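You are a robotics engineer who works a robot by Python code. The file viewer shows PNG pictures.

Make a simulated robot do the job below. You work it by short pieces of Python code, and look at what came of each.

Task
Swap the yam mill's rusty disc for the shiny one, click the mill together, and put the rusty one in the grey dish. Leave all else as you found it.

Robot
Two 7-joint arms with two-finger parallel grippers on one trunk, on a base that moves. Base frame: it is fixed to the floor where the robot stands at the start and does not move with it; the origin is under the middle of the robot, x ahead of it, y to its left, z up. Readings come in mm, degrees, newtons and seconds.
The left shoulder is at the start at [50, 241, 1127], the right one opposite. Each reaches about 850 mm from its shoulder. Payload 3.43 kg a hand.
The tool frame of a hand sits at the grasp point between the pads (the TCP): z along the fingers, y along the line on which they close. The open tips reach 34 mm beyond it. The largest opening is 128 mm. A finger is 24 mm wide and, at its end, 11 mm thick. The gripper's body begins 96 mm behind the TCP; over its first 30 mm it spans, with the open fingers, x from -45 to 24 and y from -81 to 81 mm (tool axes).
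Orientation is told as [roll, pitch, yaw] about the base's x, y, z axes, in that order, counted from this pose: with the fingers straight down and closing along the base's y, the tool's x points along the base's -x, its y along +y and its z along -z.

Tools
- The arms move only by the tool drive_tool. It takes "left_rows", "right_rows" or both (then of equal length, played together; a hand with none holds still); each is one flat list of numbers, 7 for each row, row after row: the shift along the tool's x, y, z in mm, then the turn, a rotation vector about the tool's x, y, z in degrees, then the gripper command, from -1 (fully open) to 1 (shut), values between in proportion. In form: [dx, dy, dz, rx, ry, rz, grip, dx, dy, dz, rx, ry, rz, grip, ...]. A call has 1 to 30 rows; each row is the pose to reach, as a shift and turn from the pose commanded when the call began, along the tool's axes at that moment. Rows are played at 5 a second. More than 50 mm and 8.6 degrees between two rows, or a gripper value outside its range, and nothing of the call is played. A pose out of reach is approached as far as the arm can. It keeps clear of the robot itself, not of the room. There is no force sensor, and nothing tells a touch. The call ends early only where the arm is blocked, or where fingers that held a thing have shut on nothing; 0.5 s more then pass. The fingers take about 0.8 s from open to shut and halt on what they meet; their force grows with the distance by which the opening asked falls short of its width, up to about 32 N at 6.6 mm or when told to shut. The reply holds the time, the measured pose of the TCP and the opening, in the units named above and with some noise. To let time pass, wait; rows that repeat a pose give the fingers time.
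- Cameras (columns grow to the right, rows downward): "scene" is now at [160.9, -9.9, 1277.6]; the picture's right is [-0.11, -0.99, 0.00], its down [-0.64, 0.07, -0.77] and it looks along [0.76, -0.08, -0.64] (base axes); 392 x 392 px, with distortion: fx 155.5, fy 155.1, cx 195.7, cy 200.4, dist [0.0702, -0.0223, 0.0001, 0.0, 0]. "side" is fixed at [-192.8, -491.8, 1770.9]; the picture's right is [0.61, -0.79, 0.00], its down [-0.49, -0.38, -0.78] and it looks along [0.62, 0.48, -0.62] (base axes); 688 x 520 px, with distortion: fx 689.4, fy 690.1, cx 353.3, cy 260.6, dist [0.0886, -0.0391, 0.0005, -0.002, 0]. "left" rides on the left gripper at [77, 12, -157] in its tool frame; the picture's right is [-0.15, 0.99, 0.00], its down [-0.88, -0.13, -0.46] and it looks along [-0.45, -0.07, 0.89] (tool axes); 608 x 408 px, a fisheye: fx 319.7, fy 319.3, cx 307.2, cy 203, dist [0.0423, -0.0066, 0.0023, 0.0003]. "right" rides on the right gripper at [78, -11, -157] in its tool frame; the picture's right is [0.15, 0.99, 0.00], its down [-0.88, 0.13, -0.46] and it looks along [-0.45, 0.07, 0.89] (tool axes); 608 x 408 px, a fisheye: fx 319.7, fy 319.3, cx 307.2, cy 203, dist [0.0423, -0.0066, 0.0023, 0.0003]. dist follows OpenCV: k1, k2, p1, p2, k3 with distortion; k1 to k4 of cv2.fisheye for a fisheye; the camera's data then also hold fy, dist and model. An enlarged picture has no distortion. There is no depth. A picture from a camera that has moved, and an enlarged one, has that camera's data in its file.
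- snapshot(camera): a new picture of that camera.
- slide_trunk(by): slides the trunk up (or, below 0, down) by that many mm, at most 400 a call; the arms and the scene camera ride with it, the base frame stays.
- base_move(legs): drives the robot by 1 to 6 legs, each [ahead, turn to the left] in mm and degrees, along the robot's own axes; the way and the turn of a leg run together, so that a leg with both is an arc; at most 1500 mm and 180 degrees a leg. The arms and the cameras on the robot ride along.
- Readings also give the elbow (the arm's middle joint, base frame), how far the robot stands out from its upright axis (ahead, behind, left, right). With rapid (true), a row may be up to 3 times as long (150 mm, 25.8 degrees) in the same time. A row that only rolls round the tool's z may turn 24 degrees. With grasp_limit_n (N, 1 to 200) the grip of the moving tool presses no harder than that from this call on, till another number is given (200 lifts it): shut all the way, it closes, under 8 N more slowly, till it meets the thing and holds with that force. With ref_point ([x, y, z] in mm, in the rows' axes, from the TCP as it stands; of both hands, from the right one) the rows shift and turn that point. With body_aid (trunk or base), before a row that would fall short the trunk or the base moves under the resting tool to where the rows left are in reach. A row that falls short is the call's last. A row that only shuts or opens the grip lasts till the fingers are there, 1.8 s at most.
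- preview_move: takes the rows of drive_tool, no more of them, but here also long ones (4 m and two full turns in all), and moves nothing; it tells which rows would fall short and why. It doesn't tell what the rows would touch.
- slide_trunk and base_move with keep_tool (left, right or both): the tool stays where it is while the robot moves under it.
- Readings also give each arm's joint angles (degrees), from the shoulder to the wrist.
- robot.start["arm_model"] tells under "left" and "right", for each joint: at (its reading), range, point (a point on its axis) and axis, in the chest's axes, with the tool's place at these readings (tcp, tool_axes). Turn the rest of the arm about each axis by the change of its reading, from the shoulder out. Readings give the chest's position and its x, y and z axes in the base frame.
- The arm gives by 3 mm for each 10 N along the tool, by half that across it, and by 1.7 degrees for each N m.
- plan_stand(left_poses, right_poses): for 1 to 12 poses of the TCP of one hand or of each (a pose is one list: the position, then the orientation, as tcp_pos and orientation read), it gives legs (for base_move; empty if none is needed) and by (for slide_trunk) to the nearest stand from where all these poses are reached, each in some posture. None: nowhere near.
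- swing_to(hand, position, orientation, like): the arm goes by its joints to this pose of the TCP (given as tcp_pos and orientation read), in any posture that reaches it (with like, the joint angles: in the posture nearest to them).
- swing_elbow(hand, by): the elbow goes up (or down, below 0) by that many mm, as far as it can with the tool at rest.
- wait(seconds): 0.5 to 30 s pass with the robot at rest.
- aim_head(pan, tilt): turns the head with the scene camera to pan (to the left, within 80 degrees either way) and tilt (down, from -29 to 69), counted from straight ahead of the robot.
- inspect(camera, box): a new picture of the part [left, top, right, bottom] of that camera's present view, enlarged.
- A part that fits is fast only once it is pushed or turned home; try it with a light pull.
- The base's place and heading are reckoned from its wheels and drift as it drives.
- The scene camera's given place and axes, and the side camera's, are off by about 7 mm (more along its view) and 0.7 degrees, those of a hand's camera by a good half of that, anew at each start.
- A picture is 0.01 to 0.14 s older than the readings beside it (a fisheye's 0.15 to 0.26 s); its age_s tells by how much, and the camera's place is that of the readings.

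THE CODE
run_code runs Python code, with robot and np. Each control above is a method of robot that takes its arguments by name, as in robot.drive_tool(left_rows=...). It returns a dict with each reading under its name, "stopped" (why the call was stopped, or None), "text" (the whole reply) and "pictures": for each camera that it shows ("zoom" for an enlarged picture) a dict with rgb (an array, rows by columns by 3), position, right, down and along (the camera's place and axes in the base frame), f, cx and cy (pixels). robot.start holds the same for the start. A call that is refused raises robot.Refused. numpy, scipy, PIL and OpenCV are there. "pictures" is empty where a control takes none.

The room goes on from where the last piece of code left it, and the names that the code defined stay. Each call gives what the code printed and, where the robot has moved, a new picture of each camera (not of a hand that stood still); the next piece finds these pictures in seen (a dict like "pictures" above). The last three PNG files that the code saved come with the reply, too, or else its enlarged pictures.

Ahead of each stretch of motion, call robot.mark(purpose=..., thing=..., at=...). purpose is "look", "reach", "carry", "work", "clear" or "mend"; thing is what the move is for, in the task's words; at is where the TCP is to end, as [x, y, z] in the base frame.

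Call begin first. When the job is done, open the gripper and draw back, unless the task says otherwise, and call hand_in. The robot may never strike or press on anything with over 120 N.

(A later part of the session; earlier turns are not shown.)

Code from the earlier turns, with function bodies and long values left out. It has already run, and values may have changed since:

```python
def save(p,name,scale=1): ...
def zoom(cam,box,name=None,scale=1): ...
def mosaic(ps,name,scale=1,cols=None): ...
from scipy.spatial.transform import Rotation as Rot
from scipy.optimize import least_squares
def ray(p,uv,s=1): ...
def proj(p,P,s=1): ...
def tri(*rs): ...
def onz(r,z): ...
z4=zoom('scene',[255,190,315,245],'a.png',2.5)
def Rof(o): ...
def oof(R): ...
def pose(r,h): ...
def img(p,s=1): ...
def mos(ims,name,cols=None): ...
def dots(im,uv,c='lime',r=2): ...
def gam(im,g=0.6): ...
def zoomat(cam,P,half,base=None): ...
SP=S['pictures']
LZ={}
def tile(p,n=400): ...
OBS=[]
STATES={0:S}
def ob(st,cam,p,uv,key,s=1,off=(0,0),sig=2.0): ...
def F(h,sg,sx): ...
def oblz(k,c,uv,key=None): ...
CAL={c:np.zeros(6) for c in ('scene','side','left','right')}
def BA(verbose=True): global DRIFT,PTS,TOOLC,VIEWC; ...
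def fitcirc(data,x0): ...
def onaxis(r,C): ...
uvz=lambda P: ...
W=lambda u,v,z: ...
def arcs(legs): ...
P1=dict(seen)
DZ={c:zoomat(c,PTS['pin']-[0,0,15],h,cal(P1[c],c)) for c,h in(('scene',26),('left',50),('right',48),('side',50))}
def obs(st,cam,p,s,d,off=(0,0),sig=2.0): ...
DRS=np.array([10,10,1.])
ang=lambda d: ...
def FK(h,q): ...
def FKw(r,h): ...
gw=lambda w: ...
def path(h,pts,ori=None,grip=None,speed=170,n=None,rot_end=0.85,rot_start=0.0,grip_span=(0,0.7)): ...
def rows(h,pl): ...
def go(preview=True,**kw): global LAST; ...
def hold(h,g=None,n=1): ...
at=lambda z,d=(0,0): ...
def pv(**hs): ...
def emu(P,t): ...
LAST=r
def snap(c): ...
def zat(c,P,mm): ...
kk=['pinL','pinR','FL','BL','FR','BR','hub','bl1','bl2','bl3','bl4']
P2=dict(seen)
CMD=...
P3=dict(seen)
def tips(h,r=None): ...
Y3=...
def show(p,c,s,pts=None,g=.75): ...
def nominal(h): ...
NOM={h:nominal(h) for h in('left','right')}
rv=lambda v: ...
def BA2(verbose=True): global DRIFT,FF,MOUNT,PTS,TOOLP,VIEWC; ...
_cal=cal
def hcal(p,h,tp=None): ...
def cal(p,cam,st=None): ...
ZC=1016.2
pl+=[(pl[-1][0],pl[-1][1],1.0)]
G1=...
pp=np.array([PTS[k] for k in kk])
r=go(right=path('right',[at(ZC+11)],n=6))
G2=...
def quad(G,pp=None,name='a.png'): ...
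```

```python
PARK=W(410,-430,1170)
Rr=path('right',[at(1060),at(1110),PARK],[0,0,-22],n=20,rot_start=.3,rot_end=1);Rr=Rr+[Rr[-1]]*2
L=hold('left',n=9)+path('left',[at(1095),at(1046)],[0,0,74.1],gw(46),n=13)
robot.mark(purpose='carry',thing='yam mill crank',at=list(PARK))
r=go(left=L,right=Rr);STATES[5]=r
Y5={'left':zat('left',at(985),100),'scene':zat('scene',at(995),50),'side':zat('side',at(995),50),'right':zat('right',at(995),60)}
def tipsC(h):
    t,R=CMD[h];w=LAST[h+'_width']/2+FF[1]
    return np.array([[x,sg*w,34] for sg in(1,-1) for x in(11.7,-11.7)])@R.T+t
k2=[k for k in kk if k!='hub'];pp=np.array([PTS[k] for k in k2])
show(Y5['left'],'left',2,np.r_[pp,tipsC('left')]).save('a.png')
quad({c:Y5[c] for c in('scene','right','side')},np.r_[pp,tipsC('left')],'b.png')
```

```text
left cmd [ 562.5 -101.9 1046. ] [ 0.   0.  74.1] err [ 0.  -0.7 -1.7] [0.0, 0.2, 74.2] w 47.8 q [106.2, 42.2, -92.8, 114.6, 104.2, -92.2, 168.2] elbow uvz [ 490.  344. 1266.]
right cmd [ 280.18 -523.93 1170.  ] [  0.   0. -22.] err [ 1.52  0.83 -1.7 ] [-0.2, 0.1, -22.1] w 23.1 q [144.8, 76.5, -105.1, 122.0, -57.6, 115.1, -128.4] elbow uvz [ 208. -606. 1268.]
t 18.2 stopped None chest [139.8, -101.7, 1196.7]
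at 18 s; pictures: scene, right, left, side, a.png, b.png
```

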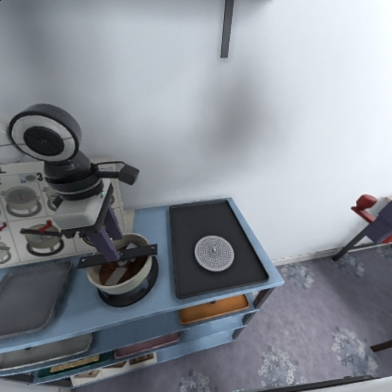

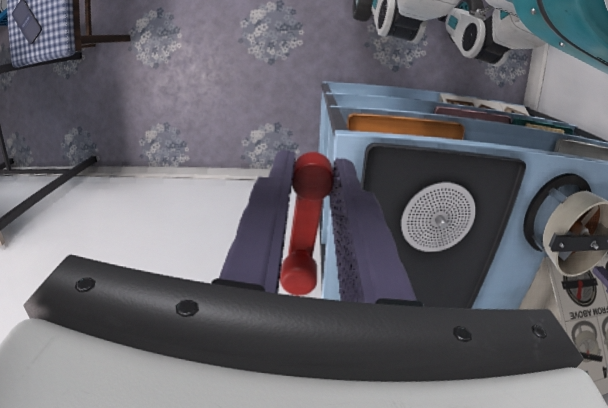

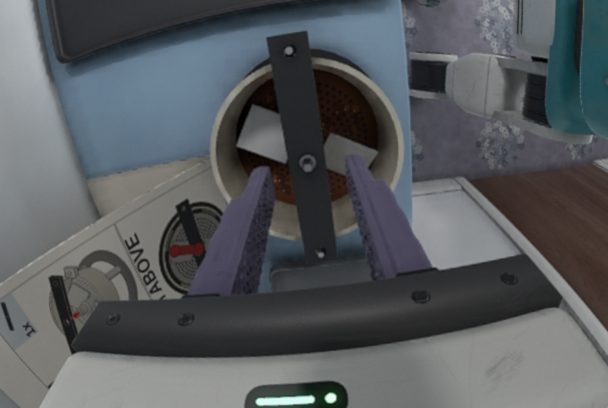

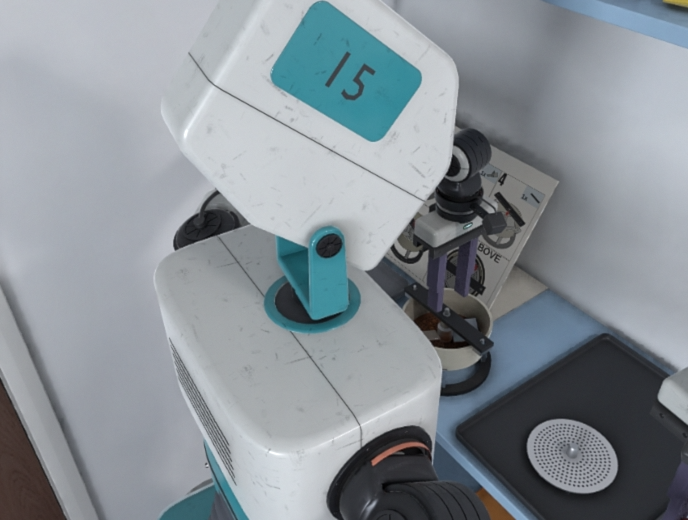

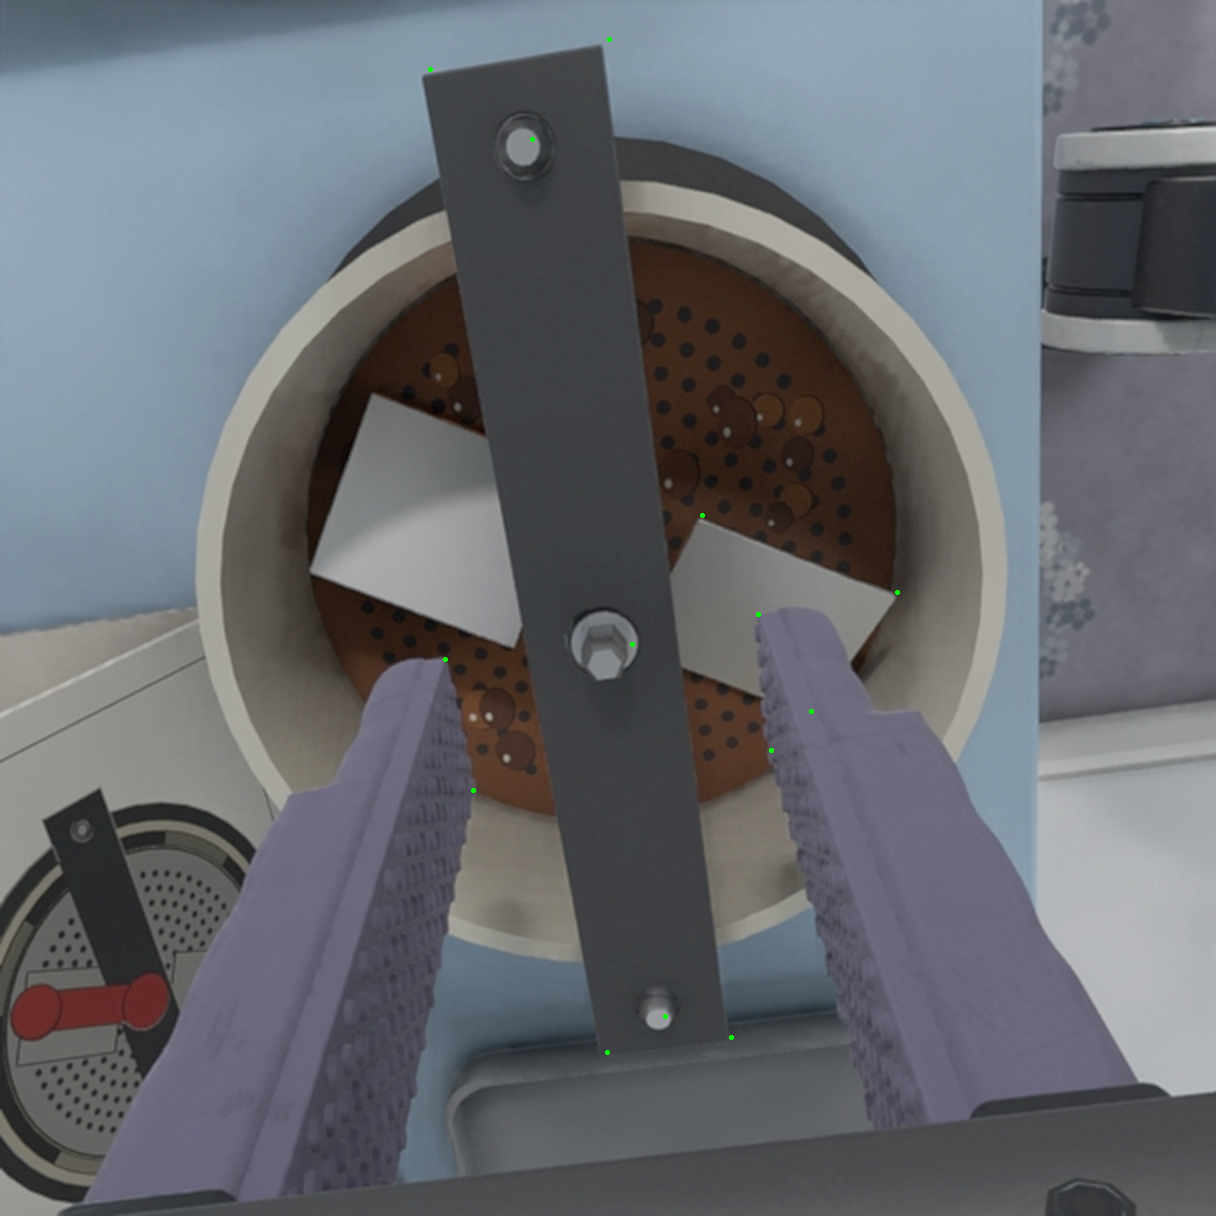

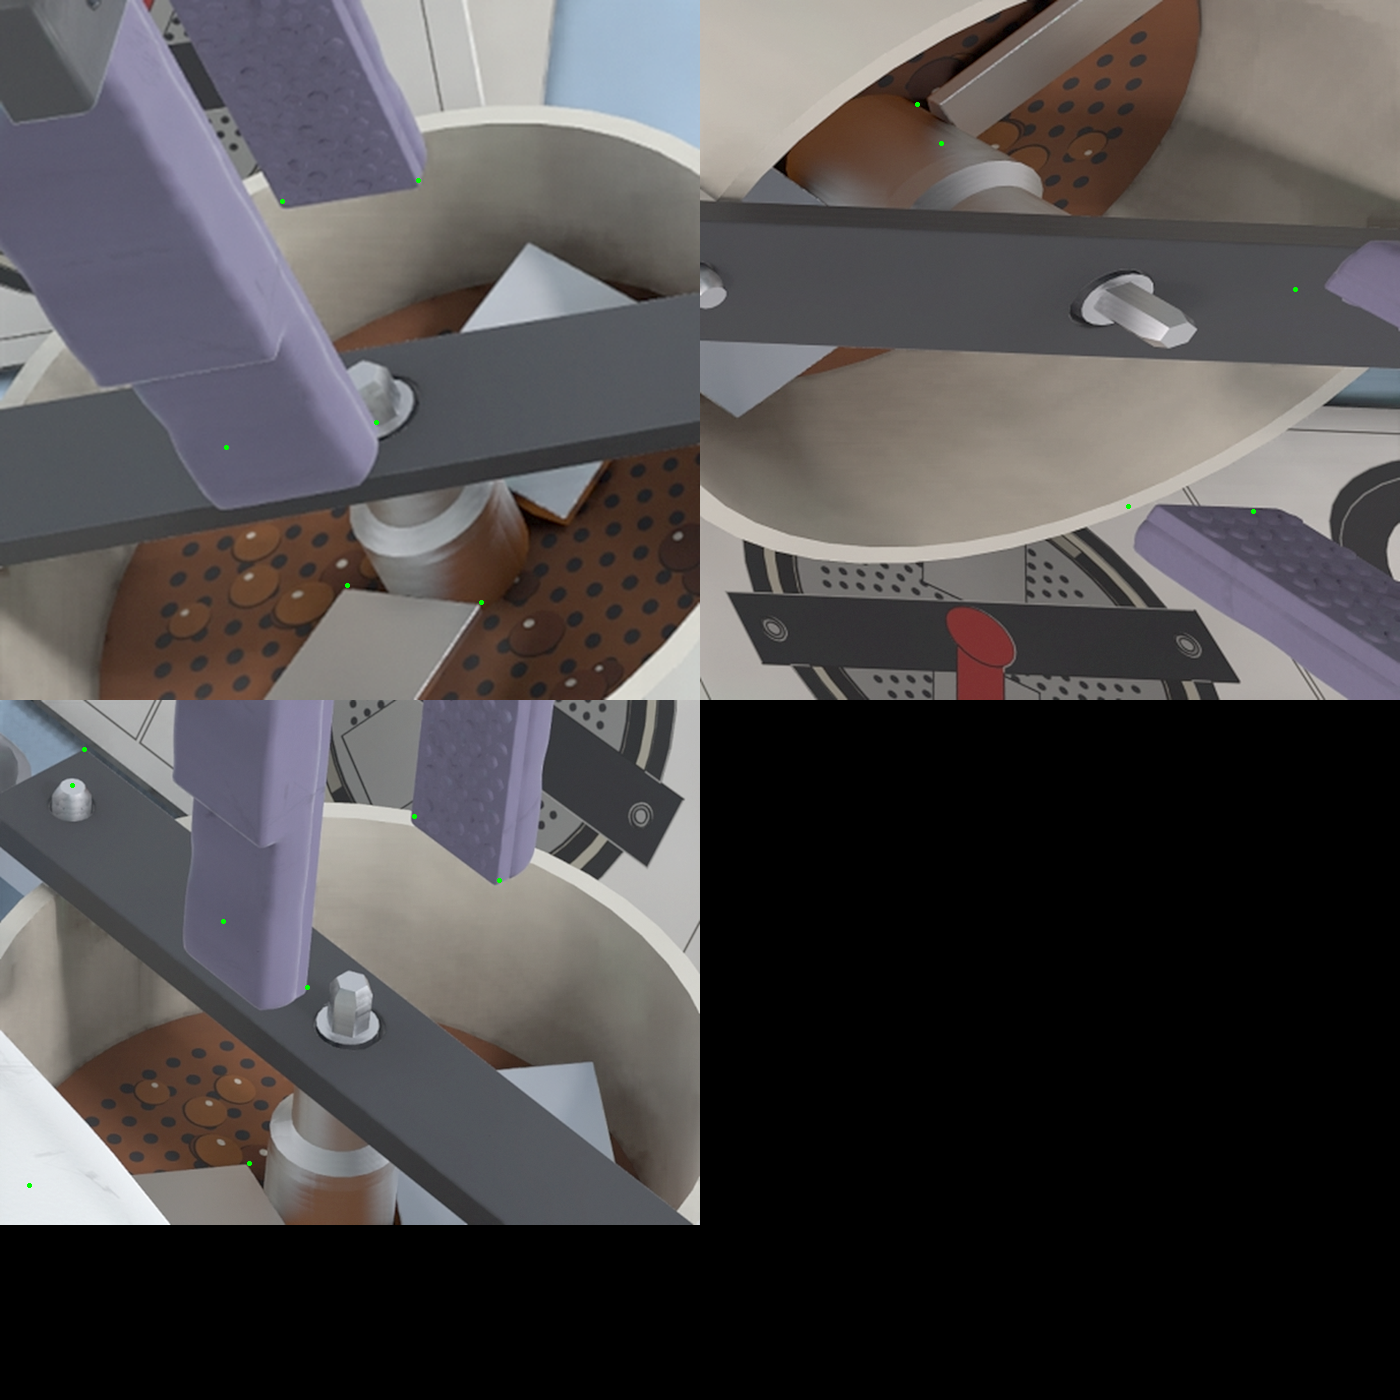

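```python
obs(5,'left',Y5['left'],2,dict(pinR=(523,146),pinL=(658,1018),FR=(602,45),BR=(423,76),bl1=(700,519),bl4=(896,597),hex=(605,665),bl5=(374,393),bl6=(310,571),bl7=(514,649)))
ob(5,'left',Y5['left'],(445,659),F('left',-1,1),2);ob(5,'left',Y5['left'],(757,615),F('left',1,1),2)
s=700/392;obs(5,'scene',Y5['scene'],s,dict(hex=(367,374),bl6=(529,242),bl1=(481,603),bl2=(348,589)));ob(5,'scene',Y5['scene'],(419,186),F('left',-1,1),s);ob(5,'scene',Y5['scene'],(283,208),F('left',-1,-1),s)
s=700/688;obs(5,'side',Y5['side'],s,dict(hex=(351,981),bl6=(593,1062)),off=(0,700));ob(5,'side',Y5['side'],(496,885),F('left',-1,1),s,(0,700));ob(5,'side',Y5['side'],(411,821),F('left',-1,-1),s,(0,700))
s=700/608;obs(5,'right',Y5['right'],s,dict(hex=(1177,335),pinR=(712,294),bl1=(933,101)),off=(700,0))
BA2()
for k in kk+['hex','pin','bl6','topFR']: print(k,PTS[k])
print('mid pins',(PTS['pinL']+PTS['pinR'])/2,'mid bar',np.mean([PTS[k] for k in('FL','FR','BL','BR')],0),ang(PTS['pinL']-PTS['pinR']),ang(PTS['FL']-PTS['FR']),ang(PTS['BL']-PTS['BR']))
for h in NOM: print(h,TOOLP[5,h][0],oof(TOOLP[5,h][1]),MOUNT[h][0])
rb=onz(ray(cal(DZ['side'],'side'),(285,413),600/688),871);print(rb)
RB={'side':zat('side',rb,25),'scene':zat('scene',rb,25),'right':zat('right',rb,25)}
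BE=zat('side',PTS['FR'],25)
mos([gam(img(p,700/p['rgb'].shape[1]),.5) for p in list(RB.values())+[BE]],'a.png',2)
mos([gam(img(z4,6),.5).crop((600,1400,900,1700)).resize((600,600)),gam(img(LZ['pin','left'],4),.5).crop((1800,0,2400,600))],'b.png')
```

```text
cost 3467.7774271755156 522 {'scene': array([ 2.21, -0.55, -8.27, -0.28, -0.08, -0.11]), 'side': array([ 0.09,  2.1 ,  0.53,  0.16, -0.13,  0.76]), 'left': array([-0.94,  2.57, -3.41,  0.35, -0.13, -0.02]), 'right': array([-1.93,  1.25,  6.74, -0.58, -0.49, -0.46])} [-0.44  0.35 -5.95] [-0.08  0.5  -0.05]
{(0, 'left'): array([ 1.84,  0.22,  0.69,  0.58,  0.07,  0.07, -1.4 ]), (0, 'right'): array([ 1.92,  2.67, -3.67,  0.39,  0.39, -0.09,  0.56]), (1, 'left'): array([ 2.04,  1.31,  1.31,  0.65, -0.48,  0.32, -1.44]), (1, 'right'): array([ 2.22,  2.31,  0.73,  0.05, -0.14,  0.05,  0.24]), (2, 'left'): array([ 0.88,  1.66,  0.54,  0.76, -0.22,  0.34,  0.  ]), (3, 'left'): array([-0.73, -1.02,  0.53, -0.41,  0.11, -0.11,  0.  ]), (3, 'right'): array([ 0.68,  1.17,  0.96,  0.1 ,  0.14, -0.07,  0.85]), (5, 'left'): array([-1.25,  2.91,  2.94, -0.68, -0.36, -0.3 ,  0.69]), (5, 'right'): array([-0.09,  0.42,  0.47,  0.4 , -0.22,  0.13, -0.  ])}
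{(0, 'scene'): array([-2.91, -1.37,  3.62, -0.02, -0.2 , -0.24]), (1, 'scene'): array([-0.31,  0.57,  0.68,  0.01,  0.02,  0.08]), (2, 'scene'): array([-0.34,  0.25,  0.24,  0.03,  0.02,  0.02]), (3, 'scene'): array([-0.25,  0.07, -0.33,  0.02,  0.04,  0.01]), (5, 'scene'): array([-0.08, -0.06,  0.01, -0.  , -0.  , -0.  ])}
[(0, 'scene', ('F', 'right', -1, 1), 0.63, 3.0), (0, 'side', ('F', 'left', 1, 1), 1.62, 3.8), (0, 'side', ('F', 'left', 1, -1), 1.42, 3.3), (0, 'side', ('F', 'left', -1, 1), 1.19, 2.9), (0, 'side', ('F', 'right', 1, 1), 0.94, 2.7), (0, 'side', ('F', 'right', 1, -1), 0.97, 2.8), (0, 'side', ('F', 'right', -1, 1), 0.78, 2.5), (0, 'left', ('F', 'left', -1, 1), 0.63, 3.0), (0, 'left', ('F', 'left', -1, -1), 0.45, 2.1), (0, 'right', ('F', 'right', -1, 1), 0.46, 2.4), (0, 'right', 'legR2', 0.97, 2.1), (0, 'scene', 'bl1', 2.87, 6.8), (0, 'right', 'bl1', 1.16, 2.8), (0, 'scene', 'bl2', 2.33, 5.2), (0, 'right', 'bl2', 1.17, 2.6), (0, 'scene', 'pin', 1.61, 4.4), (0, 'left', 'pin', 0.91, 2.7), (0, 'scene', 'topFR', 3.43, 12.7), (0, 'right', 'topFR', 1.84, 4.9), (0, 'right', 'sh2FR', 1.42, 2.5), (0, 'right', 'sh4FR', 6.64, 6.4), (0, 'left', 'sh4FR', 2.4, 2.4), (0, 'right', 'sh2FL', 6.58, 9.9), (0, 'scene', 'sh2FL', 7.08, 7.8), (0, 'side', 'sh2FL', 2.06, 2.3), (0, 'scene', 'legL0', 2.94, 7.9), (0, 'scene', 'legL1', 3.09, 8.2), (0, 'scene', 'legL2', 3.43, 8.8), (0, 'scene', 'legL3', 3.24, 8.2), (1, 'scene', 'knob', 1.57, 2.1), (1, 'scene', 'bl1', 1.24, 3.3), (1, 'scene', 'bl3', 1.44, 4.3), (1, 'scene', 'legR0', 1.03, 2.8), (1, 'scene', ('F', 'left', 1, -1), 1.89, 4.4), (1, 'left', 'pinL', 0.69, 2.2), (1, 'left', 'hub', 1.78, 2.7), (1, 'left', 'knob', 3.33, 5.3), (1, 'left', 'bl3', 1.14, 3.3), (1, 'right', 'pinL', 1.53, 3.6), (1, 'right', 'pinR', 1.52, 3.2), (1, 'right',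 'BR', 1.07, 2.2), (1, 'right', 'bl2', 1.64, 3.3), (1, 'right', 'bl3', 4.52, 9.7), (1, 'right', 'bl4', 1.16, 2.5), (1, 'side', 'pinL', 1.04, 2.3), (1, 'side', 'pinR', 1.24, 3.1), (1, 'side', 'FL', 1.05, 2.4), (1, 'side', 'FR', 1.3, 3.3), (1, 'side', 'BR', 1.07, 2.7), (0, 'scene', 'BL', 3.48, 8.1), (0, 'scene', 'FL', 3.22, 7.8), (0, 'scene', 'FR', 3.27, 8.3), (0, 'scene', 'BR', 3.0, 7.3), (0, 'scene', 'pinL', 2.09, 5.0), (0, 'scene', 'pinR', 3.24, 8.1), (1, 'scene', 'pin', 1.08, 3.2), (1, 'right', 'pin', 1.1, 3.4), (1, 'side', 'pin', 2.1, 5.5), (1, 'left', ('F', 'left', -1, -1), 0.55, 2.2), (2, 'scene', 'pinL', 0.81, 2.2), (2, 'scene', 'bl3', 1.61, 4.3), (2, 'left', 'pinL', 0.75, 2.4), (2, 'left', 'bl3', 1.68, 4.9), (3, 'right', 'FR', 0.82, 2.1), (3, 'right', 'bl3', 3.72, 9.8), (3, 'side', ('F', 'right', 1, 1), 1.37, 3.8), (5, 'left', 'pinL', 2.26, 5.6), (5, 'left', 'bl1', 1.13, 2.9), (5, 'left', 'hex', 4.53, 13.9), (5, 'left', 'bl5', 43.66, 1330.3), (5, 'left', 'bl6', 2.17, 5.7), (5, 'left', ('F', 'left', -1, 1), 0.64, 2.1), (5, 'scene', 'hex', 1.27, 4.0), (5, 'scene', 'bl6', 2.42, 6.3), (5, 'scene', ('F', 'left', -1, -1), 0.68, 2.1), (5, 'side', 'hex', 1.42, 3.8), (5, 'side', 'bl6', 2.82, 7.2), (5, 'side', ('F', 'left', -1, -1), 0.94, 2.5), (5, 'right', 'hex', 1.9, 6.5), (5, 'right', 'bl1', 1.04, 3.1)]
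pinL [585.6  -22.14 992.65]
pinR [ 540.35 -177.51  993.95]
FL [574.06  -8.73 990.76]
BL [599.69 -15.88 990.75]
FR [ 524.65 -184.89  986.98]
BR [ 550.66 -192.27  987.33]
hub [ 563.77  -99.43 1006.47]
bl1 [ 540.08 -104.28  953.58]
bl2 [566.19 -79.49 936.93]
bl3 [530.74 -50.84 948.3 ]
bl4 [509.69 -73.   951.01]
hex [ 556.34 -104.1  1008.41]
pin [ 510.24 -358.98  902.82]
bl6 [ 610.06 -129.69  963.46]
topFR [ 346.8  -509.51  850.69]
mid pins [562.98 -99.83 993.3 ] mid bar [ 562.26 -100.44  988.95] 73.76235857916458 74.33062402164317 74.46703579613373
left [ 561.25  -99.69 1047.24] [-0.53  0.75 73.89] [  76.52   10.49 -160.28]
right [ 281.61 -522.68 1168.77] [  0.25   0.05 -21.97] [  73.02  -12.5  -152.28]
[ 453.55 -379.71  871.  ]
at 18 s; pictures: a.png, b.png
```

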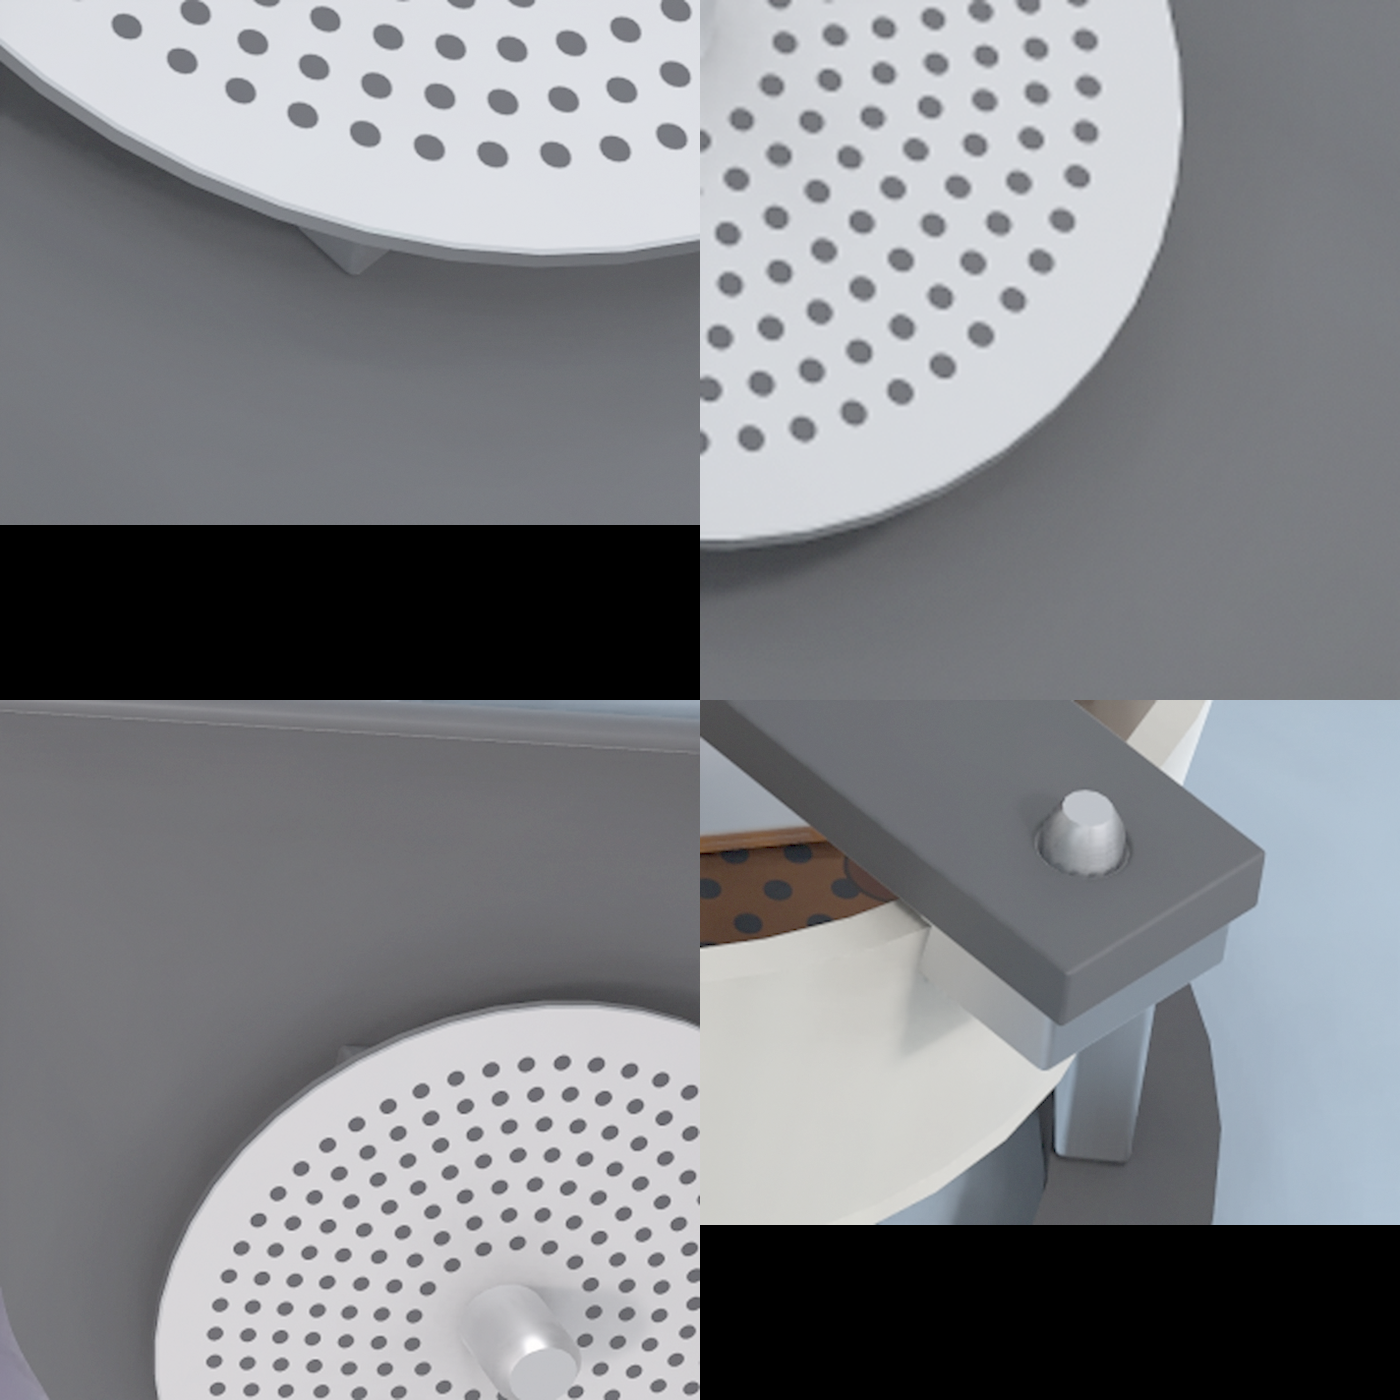

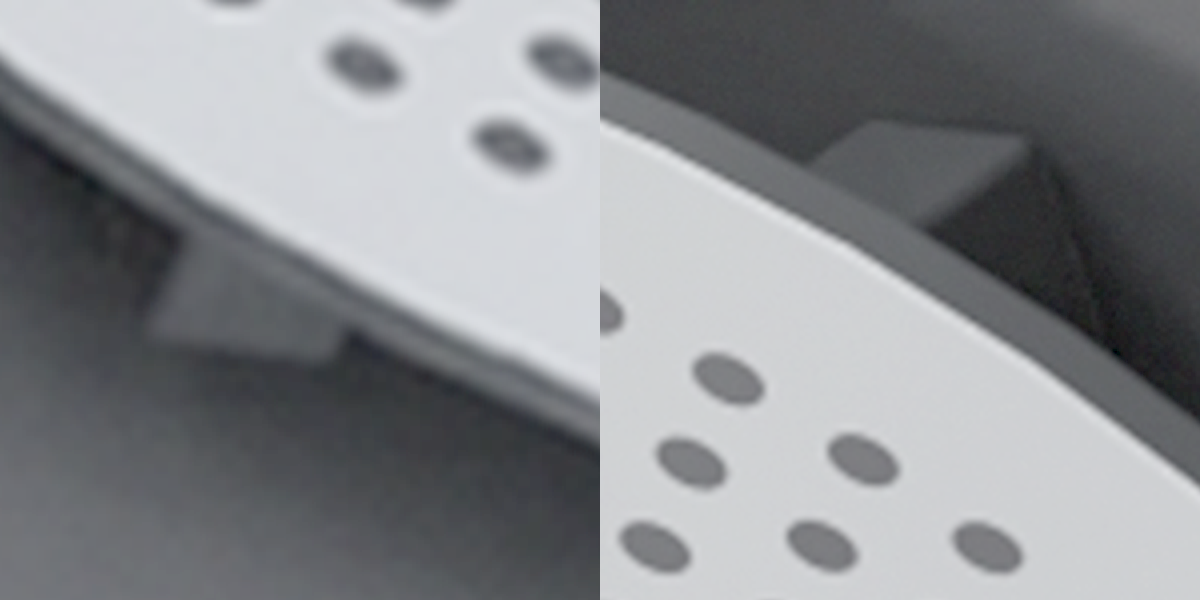

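```python
OBS[:]=[o for o in OBS if o['key'] not in('bl5','bl7')]
obs(0,'scene',z4,6,dict(ribA=(674,1570),ribB=(766,1581)),sig=5)
obs(0,'left',LZ['pin','left'],4,dict(ribA=(2233,139),ribB=(2075,120)),sig=6)
obs(5,'side',RB['side'],700/688,dict(ribC=(356,276)));obs(5,'right',RB['right'],700/608,dict(ribC=(341,345)))
BA2()
for k in kk+['hex','pin','bl6','topFR','ribA','ribB','ribC']: print(k,PTS[k],uvz(PTS[k]))
print('mid pins',(PTS['pinL']+PTS['pinR'])/2,'mid bar',np.mean([PTS[k] for k in('FL','FR','BL','BR')],0),ang(PTS['pinL']-PTS['pinR']),ang(PTS['FL']-PTS['FR']),ang(PTS['BL']-PTS['BR']))
for h in NOM: print(h,TOOLP[5,h][0],oof(TOOLP[5,h][1]),MOUNT[h][0])
be=cal(BE,'side')
for uv,k in(((366,273),'FR'),((361,325),'FR'),((566,152),'BR'),((558,204),'BR')): print(onaxis(ray(be,uv,700/688),PTS[k][:2]))
```

```text
cost 91.61691747848614 531 {'scene': array([  3.68,   1.91, -13.54,  -0.22,   0.4 ,  -0.54]), 'side': array([ 0.91,  2.74, -1.64, -0.08, -0.13,  0.46]), 'left': array([-1.94, -0.27, -2.75,  0.19,  0.06,  0.03]), 'right': array([-1.63,  0.28, 11.7 , -0.11, -0.54, -0.37])} [-0.33  0.84 -0.08] [-3.58  2.12 -0.33]
{(0, 'left'): array([ 0.09,  0.12, -0.47, -0.05,  0.14, -0.04, -0.12]), (0, 'right'): array([ 0.2 ,  0.18, -0.13, -0.04,  0.05, -0.03, -0.  ]), (1, 'left'): array([ 1.93,  0.41, -0.67,  0.04, -0.17,  0.08, -0.  ]), (1, 'right'): array([ 1.03, -0.4 , -0.41, -0.04, -0.12, -0.05,  0.16]), (2, 'left'): array([ 0.42,  1.61, -0.99,  0.01, -0.  ,  0.1 , -0.  ]), (3, 'left'): array([-1.02, -0.63,  0.43, -0.06,  0.03, -0.04, -0.  ]), (3, 'right'): array([-0.43, -0.34,  0.64,  0.  ,  0.01, -0.07,  0.07]), (5, 'left'): array([-1.13,  0.63,  1.17,  0.02, -0.06, -0.05,  0.01]), (5, 'right'): array([-0.53, -1.09,  0.54,  0.07, -0.02, -0.05,  0.  ])}
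{(0, 'scene'): array([-0.07, -0.05,  0.12,  0.02,  0.01,  0.01]), (1, 'scene'): array([ 0.  , -0.02,  0.19, -0.04, -0.  ,  0.01]), (2, 'scene'): array([-0.02,  0.14, -0.19,  0.01,  0.01, -0.  ]), (3, 'scene'): array([-0.03, -0.12, -0.14,  0.  ,  0.01, -0.01]), (5, 'scene'): array([ 0.08,  0.01,  0.02,  0.  , -0.01, -0.01])}
[(1, 'scene', 'legR0', 0.86, 2.3), (1, 'scene', ('F', 'left', 1, -1), 0.97, 2.2), (1, 'right', 'pinR', 1.23, 2.6), (1, 'right', 'bl2', 1.45, 2.9), (1, 'right', 'legR0', 1.69, 3.3), (1, 'left', ('F', 'left', -1, -1), 0.64, 2.5)]
pinL [585.17 -23.22 984.38] [570.1  134.01 984.38]
pinR [ 540.32 -180.8   984.37] [568.99 -29.83 984.37]
FL [575.66  -8.21 978.73] [556.92 145.93 978.73]
BL [601.76 -15.64 978.86] [584.05 145.74 978.86]
FR [ 523.98 -188.25  978.11] [555.23 -41.37 978.11]
BR [ 550.49 -195.81  978.56] [582.8  -41.58 978.56]
hub [ 562.29 -101.98  999.58] [569.09  51.99 999.58]
bl1 [ 539.54 -106.43  943.78] [548.36  41.62 943.78]
bl2 [565.42 -81.6  927.71] [566.67  72.47 927.71]
bl3 [534.27 -49.29 927.36] [528.01  95.28 927.36]
bl4 [508.37 -74.43 943.42] [509.77  64.14 943.42]
hex [ 562.25 -102.25  991.63] [569.12  51.73 991.63]
pin [ 501.5  -363.16  904.29] [ 580.32 -215.93  904.29]
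bl6 [ 616.77 -129.46  944.16] [628.94  40.08 944.16]
topFR [ 333.86 -501.71  867.04] [ 455.79 -394.25  867.04]
ribA [ 465.14 -311.39  874.13] [ 531.44 -175.77  874.13]
ribB [ 463.3  -318.66  873.73] [ 531.61 -183.26  873.73]
ribC [ 442.3  -385.8   875.13] [ 529.31 -253.57  875.13]
mid pins [ 562.75 -102.01  984.38] mid bar [ 562.97 -101.98  978.57] 74.11270051689668 73.982318061747 74.11705410640312
left [ 561.37 -101.97 1045.47] [-0.05  0.16 74.15] [  78.86    9.83 -158.4 ]
right [ 281.17 -524.19 1168.84] [ -0.13   0.11 -22.15] [  71.69  -12.   -147.42]
[ 523.96 -188.2   978.82]
[ 524.07 -188.47  971.53]
[ 550.6  -196.08  978.81]
[ 550.62 -196.15  971.45]
at 18 s; pictures: none, as the robot has not moved
```

```python
CMD['left']=(TOOLP[5,'left'][0].copy(),CMD['left'][1])
HEX0={c:zat(c,PTS['hex'],14) for c in('left','right','side','scene')};HEX0['left']=hcal(HEX0['left'],'left',TOOLP[5,'left'][:2])
MC=np.array([562.8,-102.0]);ZB=1005.6
robot.mark(purpose='reach',thing='yam mill bar',at=list(at(ZB)))
pl=path('left',[at(1025),at(ZB)],[0,0,74.05],grip=gw(40),n=4)
pl+=[(pl[-1][0],pl[-1][1],1.0)]
r=go(left=pl);STATES[6]=r
BAR_POSE=(CMD['left'][0].copy(),CMD['left'][1].copy())
BAR0=zoom('left',[170,0,440,290])
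pp=np.array([PTS[k] for k in k2+['hex']])
def look(z=980,mm=100,h='left'): return {'scene':zat('scene',at(z),mm),'left':zat('left',at(z),mm),'right':zat('right',at(z),mm*.7),'side':zat('side',at(z),mm*.75)}
G3=look();quad(G3,pp)
```

```text
left cmd [ 562.8 -102.  1005.6] [ 0.    0.   74.05] err [ 2.3  1.1 -0.4] [-0.2, 0.2, 74.2] w 27.5 q [102.0, 42.8, -95.3, 116.2, 99.0, -88.6, 168.8] elbow uvz [ 495.  344. 1247.]
t 20.0 stopped None chest [139.6, -99.7, 1196.6]
at 20 s; pictures: scene, left, side, a.png
```

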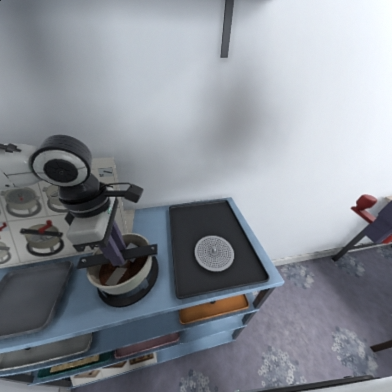

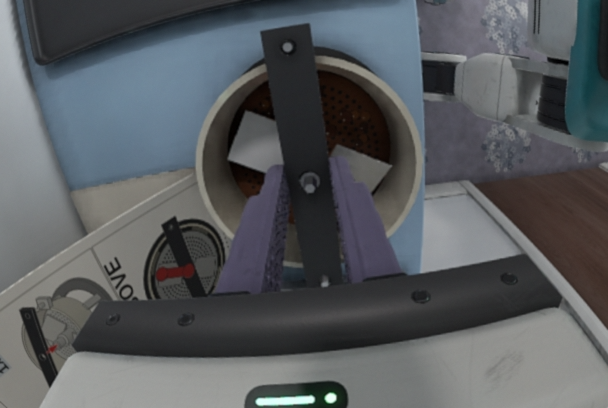

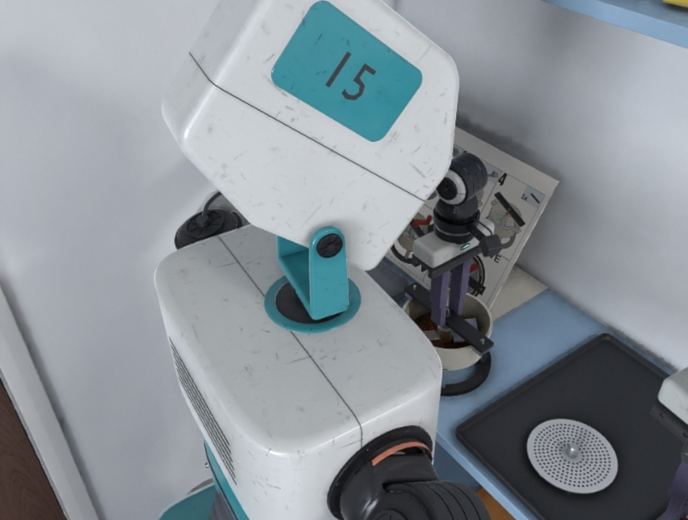

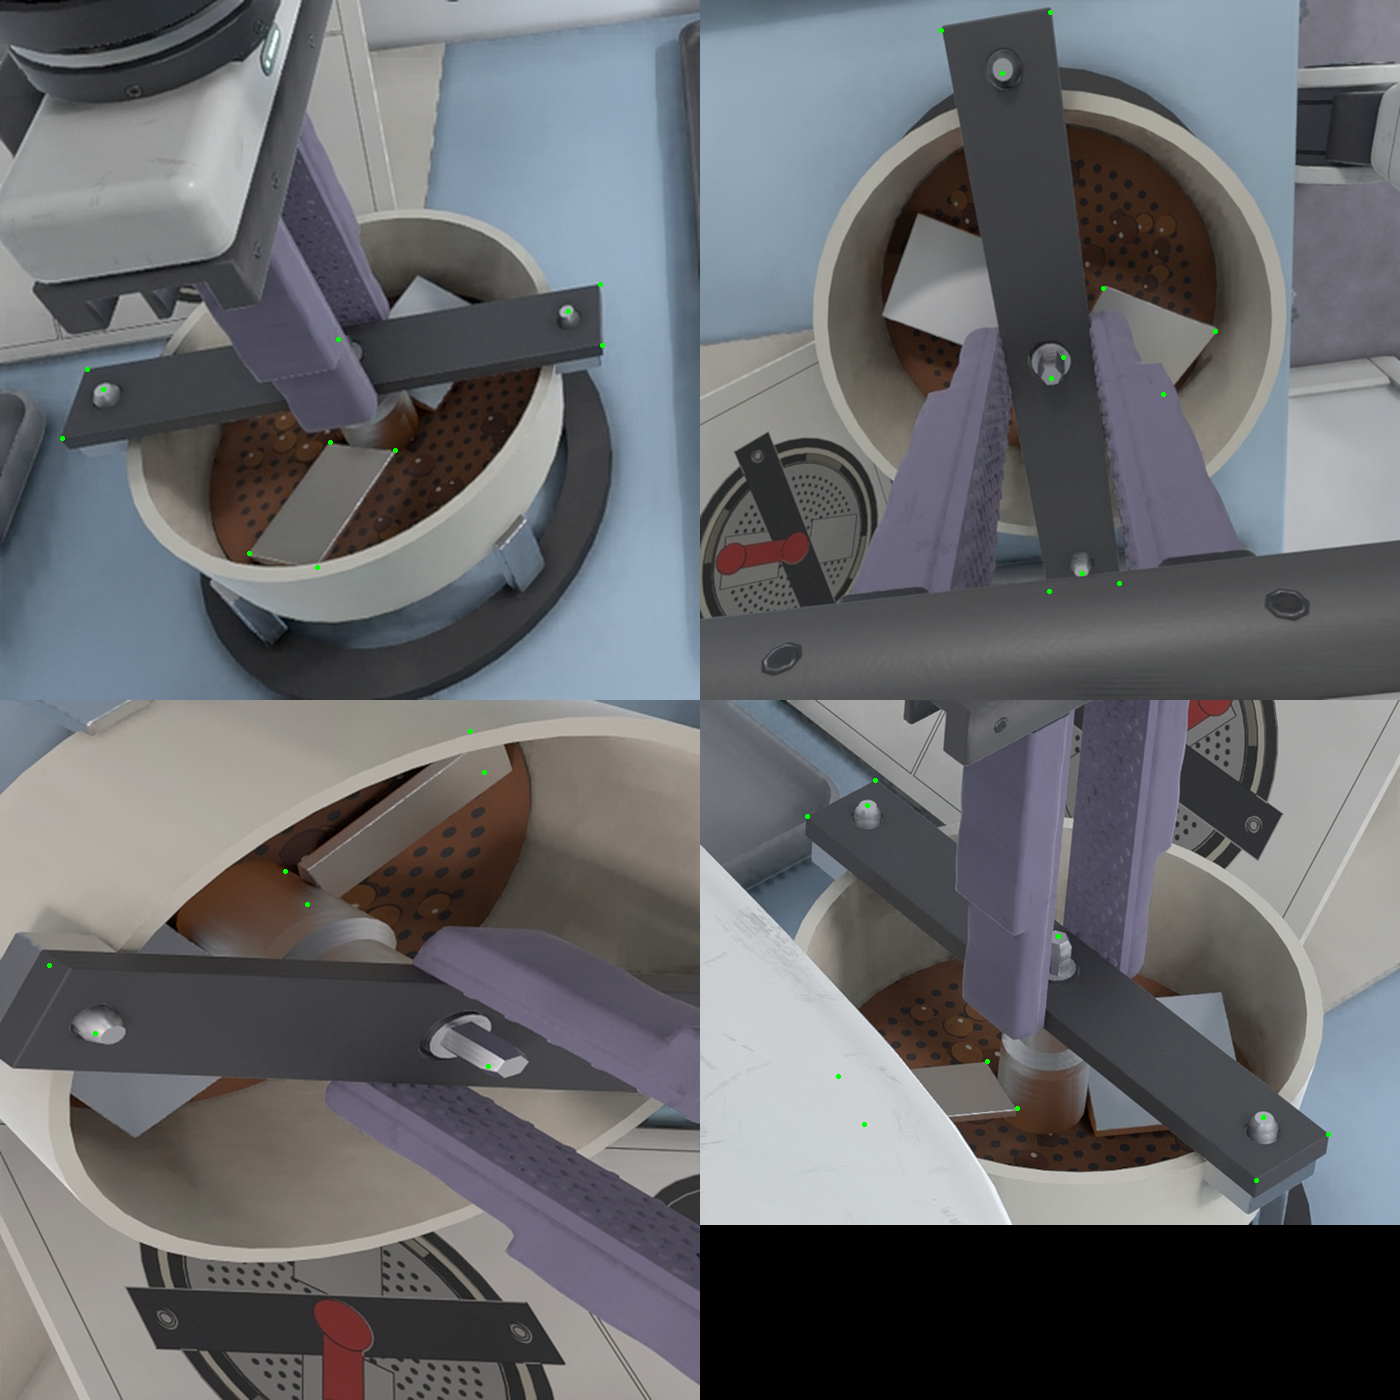

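```python
robot.mark(purpose='work',thing='yam mill bar',at=list(at(ZB+30)))
r=go(left=path('left',[at(ZB+11)],n=6))
G4=look();quad(G4,pp)
BAR1=zoom('left',[170,0,440,290])
mos([gam(img(BAR0,1.2)),gam(img(BAR1,1.2))],'b.png')
```

```text
left cmd [ 562.8 -102.  1016.6] [ 0.    0.   74.05] err [ 0.9  1.1 -1.3] [-0.1, 0.2, 74.2] w 27.5 q [103.9, 42.6, -95.7, 115.7, 100.8, -88.8, 168.4] elbow uvz [ 489.  344. 1253.]
t 21.4 stopped None chest [139.2, -99.6, 1196.7]
at 21 s; pictures: scene, left, side, a.png, b.png
```

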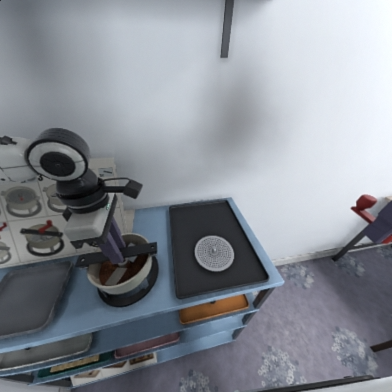

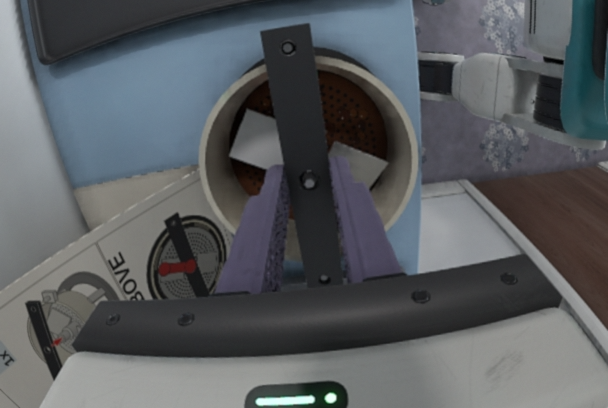

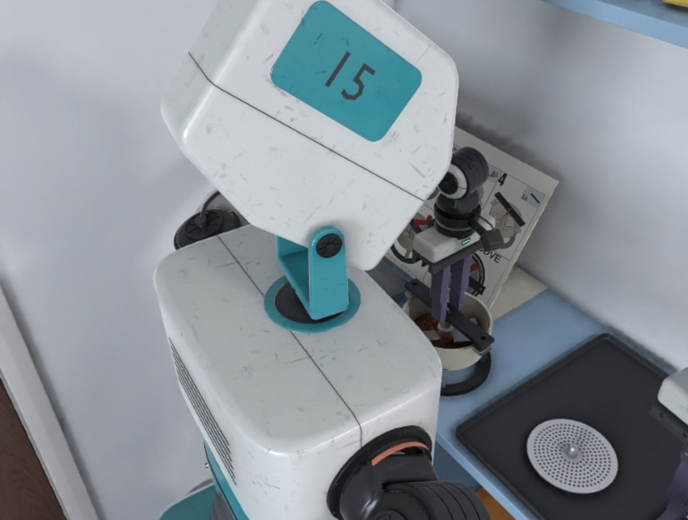

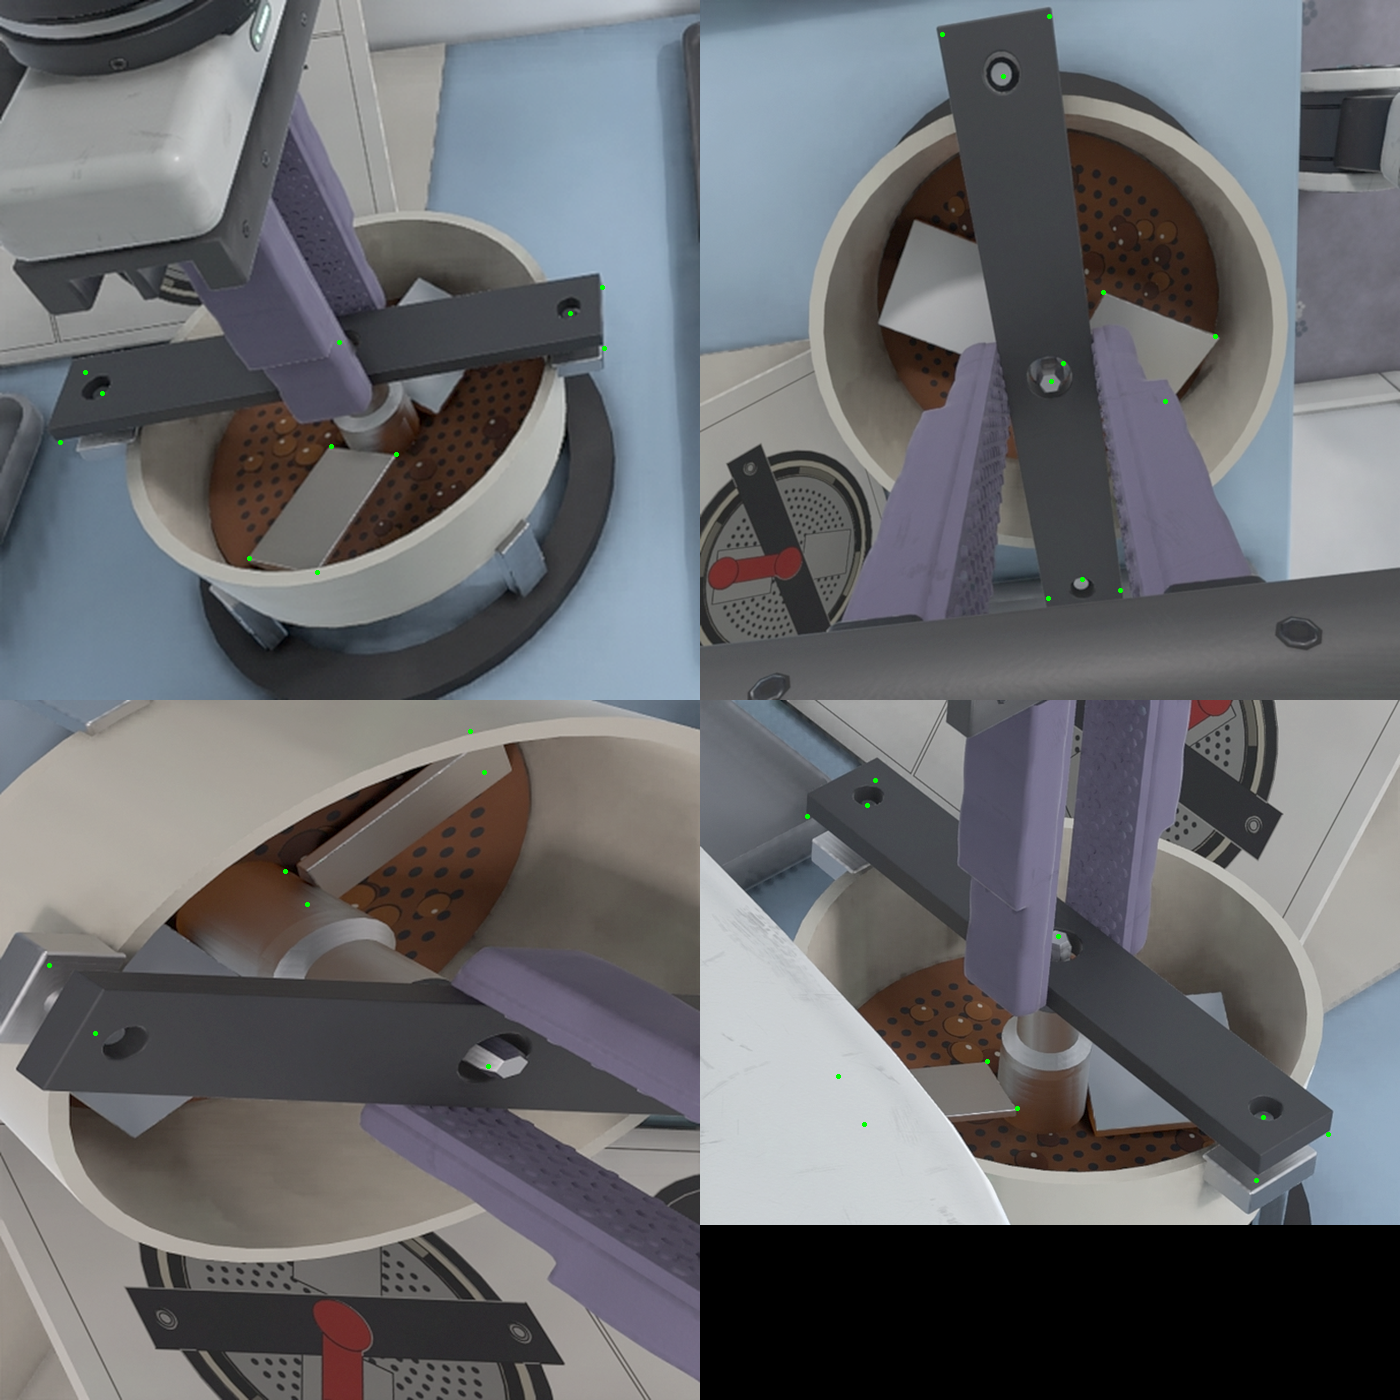

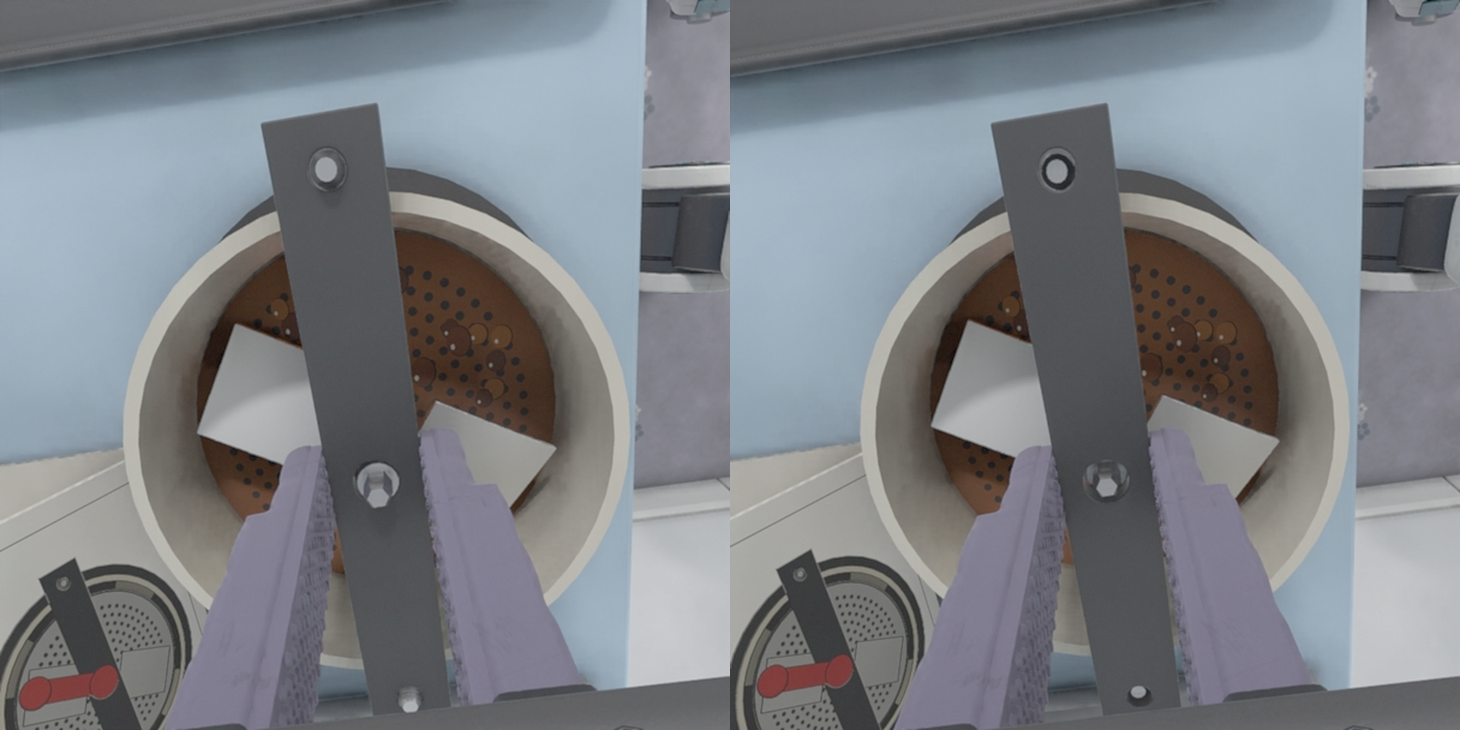

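```python
BT=W(692,-198,908.7);up=lambda P,z:np.r_[np.array(P)[:2],z]
pl=path('left',[at(1045),at(1065),up(BT,1060),up(BT,940),BT],[0,0,68],n=20,rot_start=.3)
print(np.array([uvz(p[0]) for p in pl]).round())
robot.mark(purpose='carry',thing='yam mill bar',at=list(BT))
r=go(left=pl);STATES[7]=r
def lookat(P,mm): return {c:zat(c,P,mm*(.75 if c=='side' else 1)) for c in('scene','left','right','side')}
def inhand(P,ref): 
    t,R=CMD['left'];return (np.atleast_2d(P)-ref[0])@ref[1]@R.T+t
barpts=np.array([PTS[k] for k in('FL','BL','FR','BR')])
G5=lookat(up(BT,880),105);quad(G5,np.r_[inhand(barpts,BAR_POSE),tipsC('left')])
BAR2=zoom('left',[170,0,440,290])
mos([gam(img(BAR0,1.2)),gam(img(BAR2,1.2))],'b.png')
```

```text
[[ 570.   52. 1020.]
 [ 570.   52. 1029.]
 [ 570.   52. 1043.]
 [ 572.   47. 1059.]
 [ 582.   27. 1061.]
 [ 594.    3. 1063.]
 [ 606.  -23. 1063.]
 [ 620.  -50. 1063.]
 [ 634.  -79. 1062.]
 [ 648. -109. 1060.]
 [ 662. -138. 1056.]
 [ 676. -165. 1046.]
 [ 687. -188. 1029.]
 [ 692. -198. 1003.]
 [ 692. -198.  977.]
 [ 692. -198.  954.]
 [ 692. -198.  935.]
 [ 692. -198.  921.]
 [ 692. -198.  912.]
 [ 692. -198.  909.]]
left cmd [ 613.92 -375.73  908.7 ] [ 0.  0. 68.] err [0.18 0.43 0.4 ] [-0.2, 0.0, 68.0] w 27.5 q [87.7, -15.0, -99.8, 37.4, 95.8, -82.6, 142.0] elbow uvz [ 520.   45. 1182.]
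t 25.6 stopped None chest [139.3, -99.7, 1196.8]
at 26 s; pictures: scene, left, side, a.png, b.png
```

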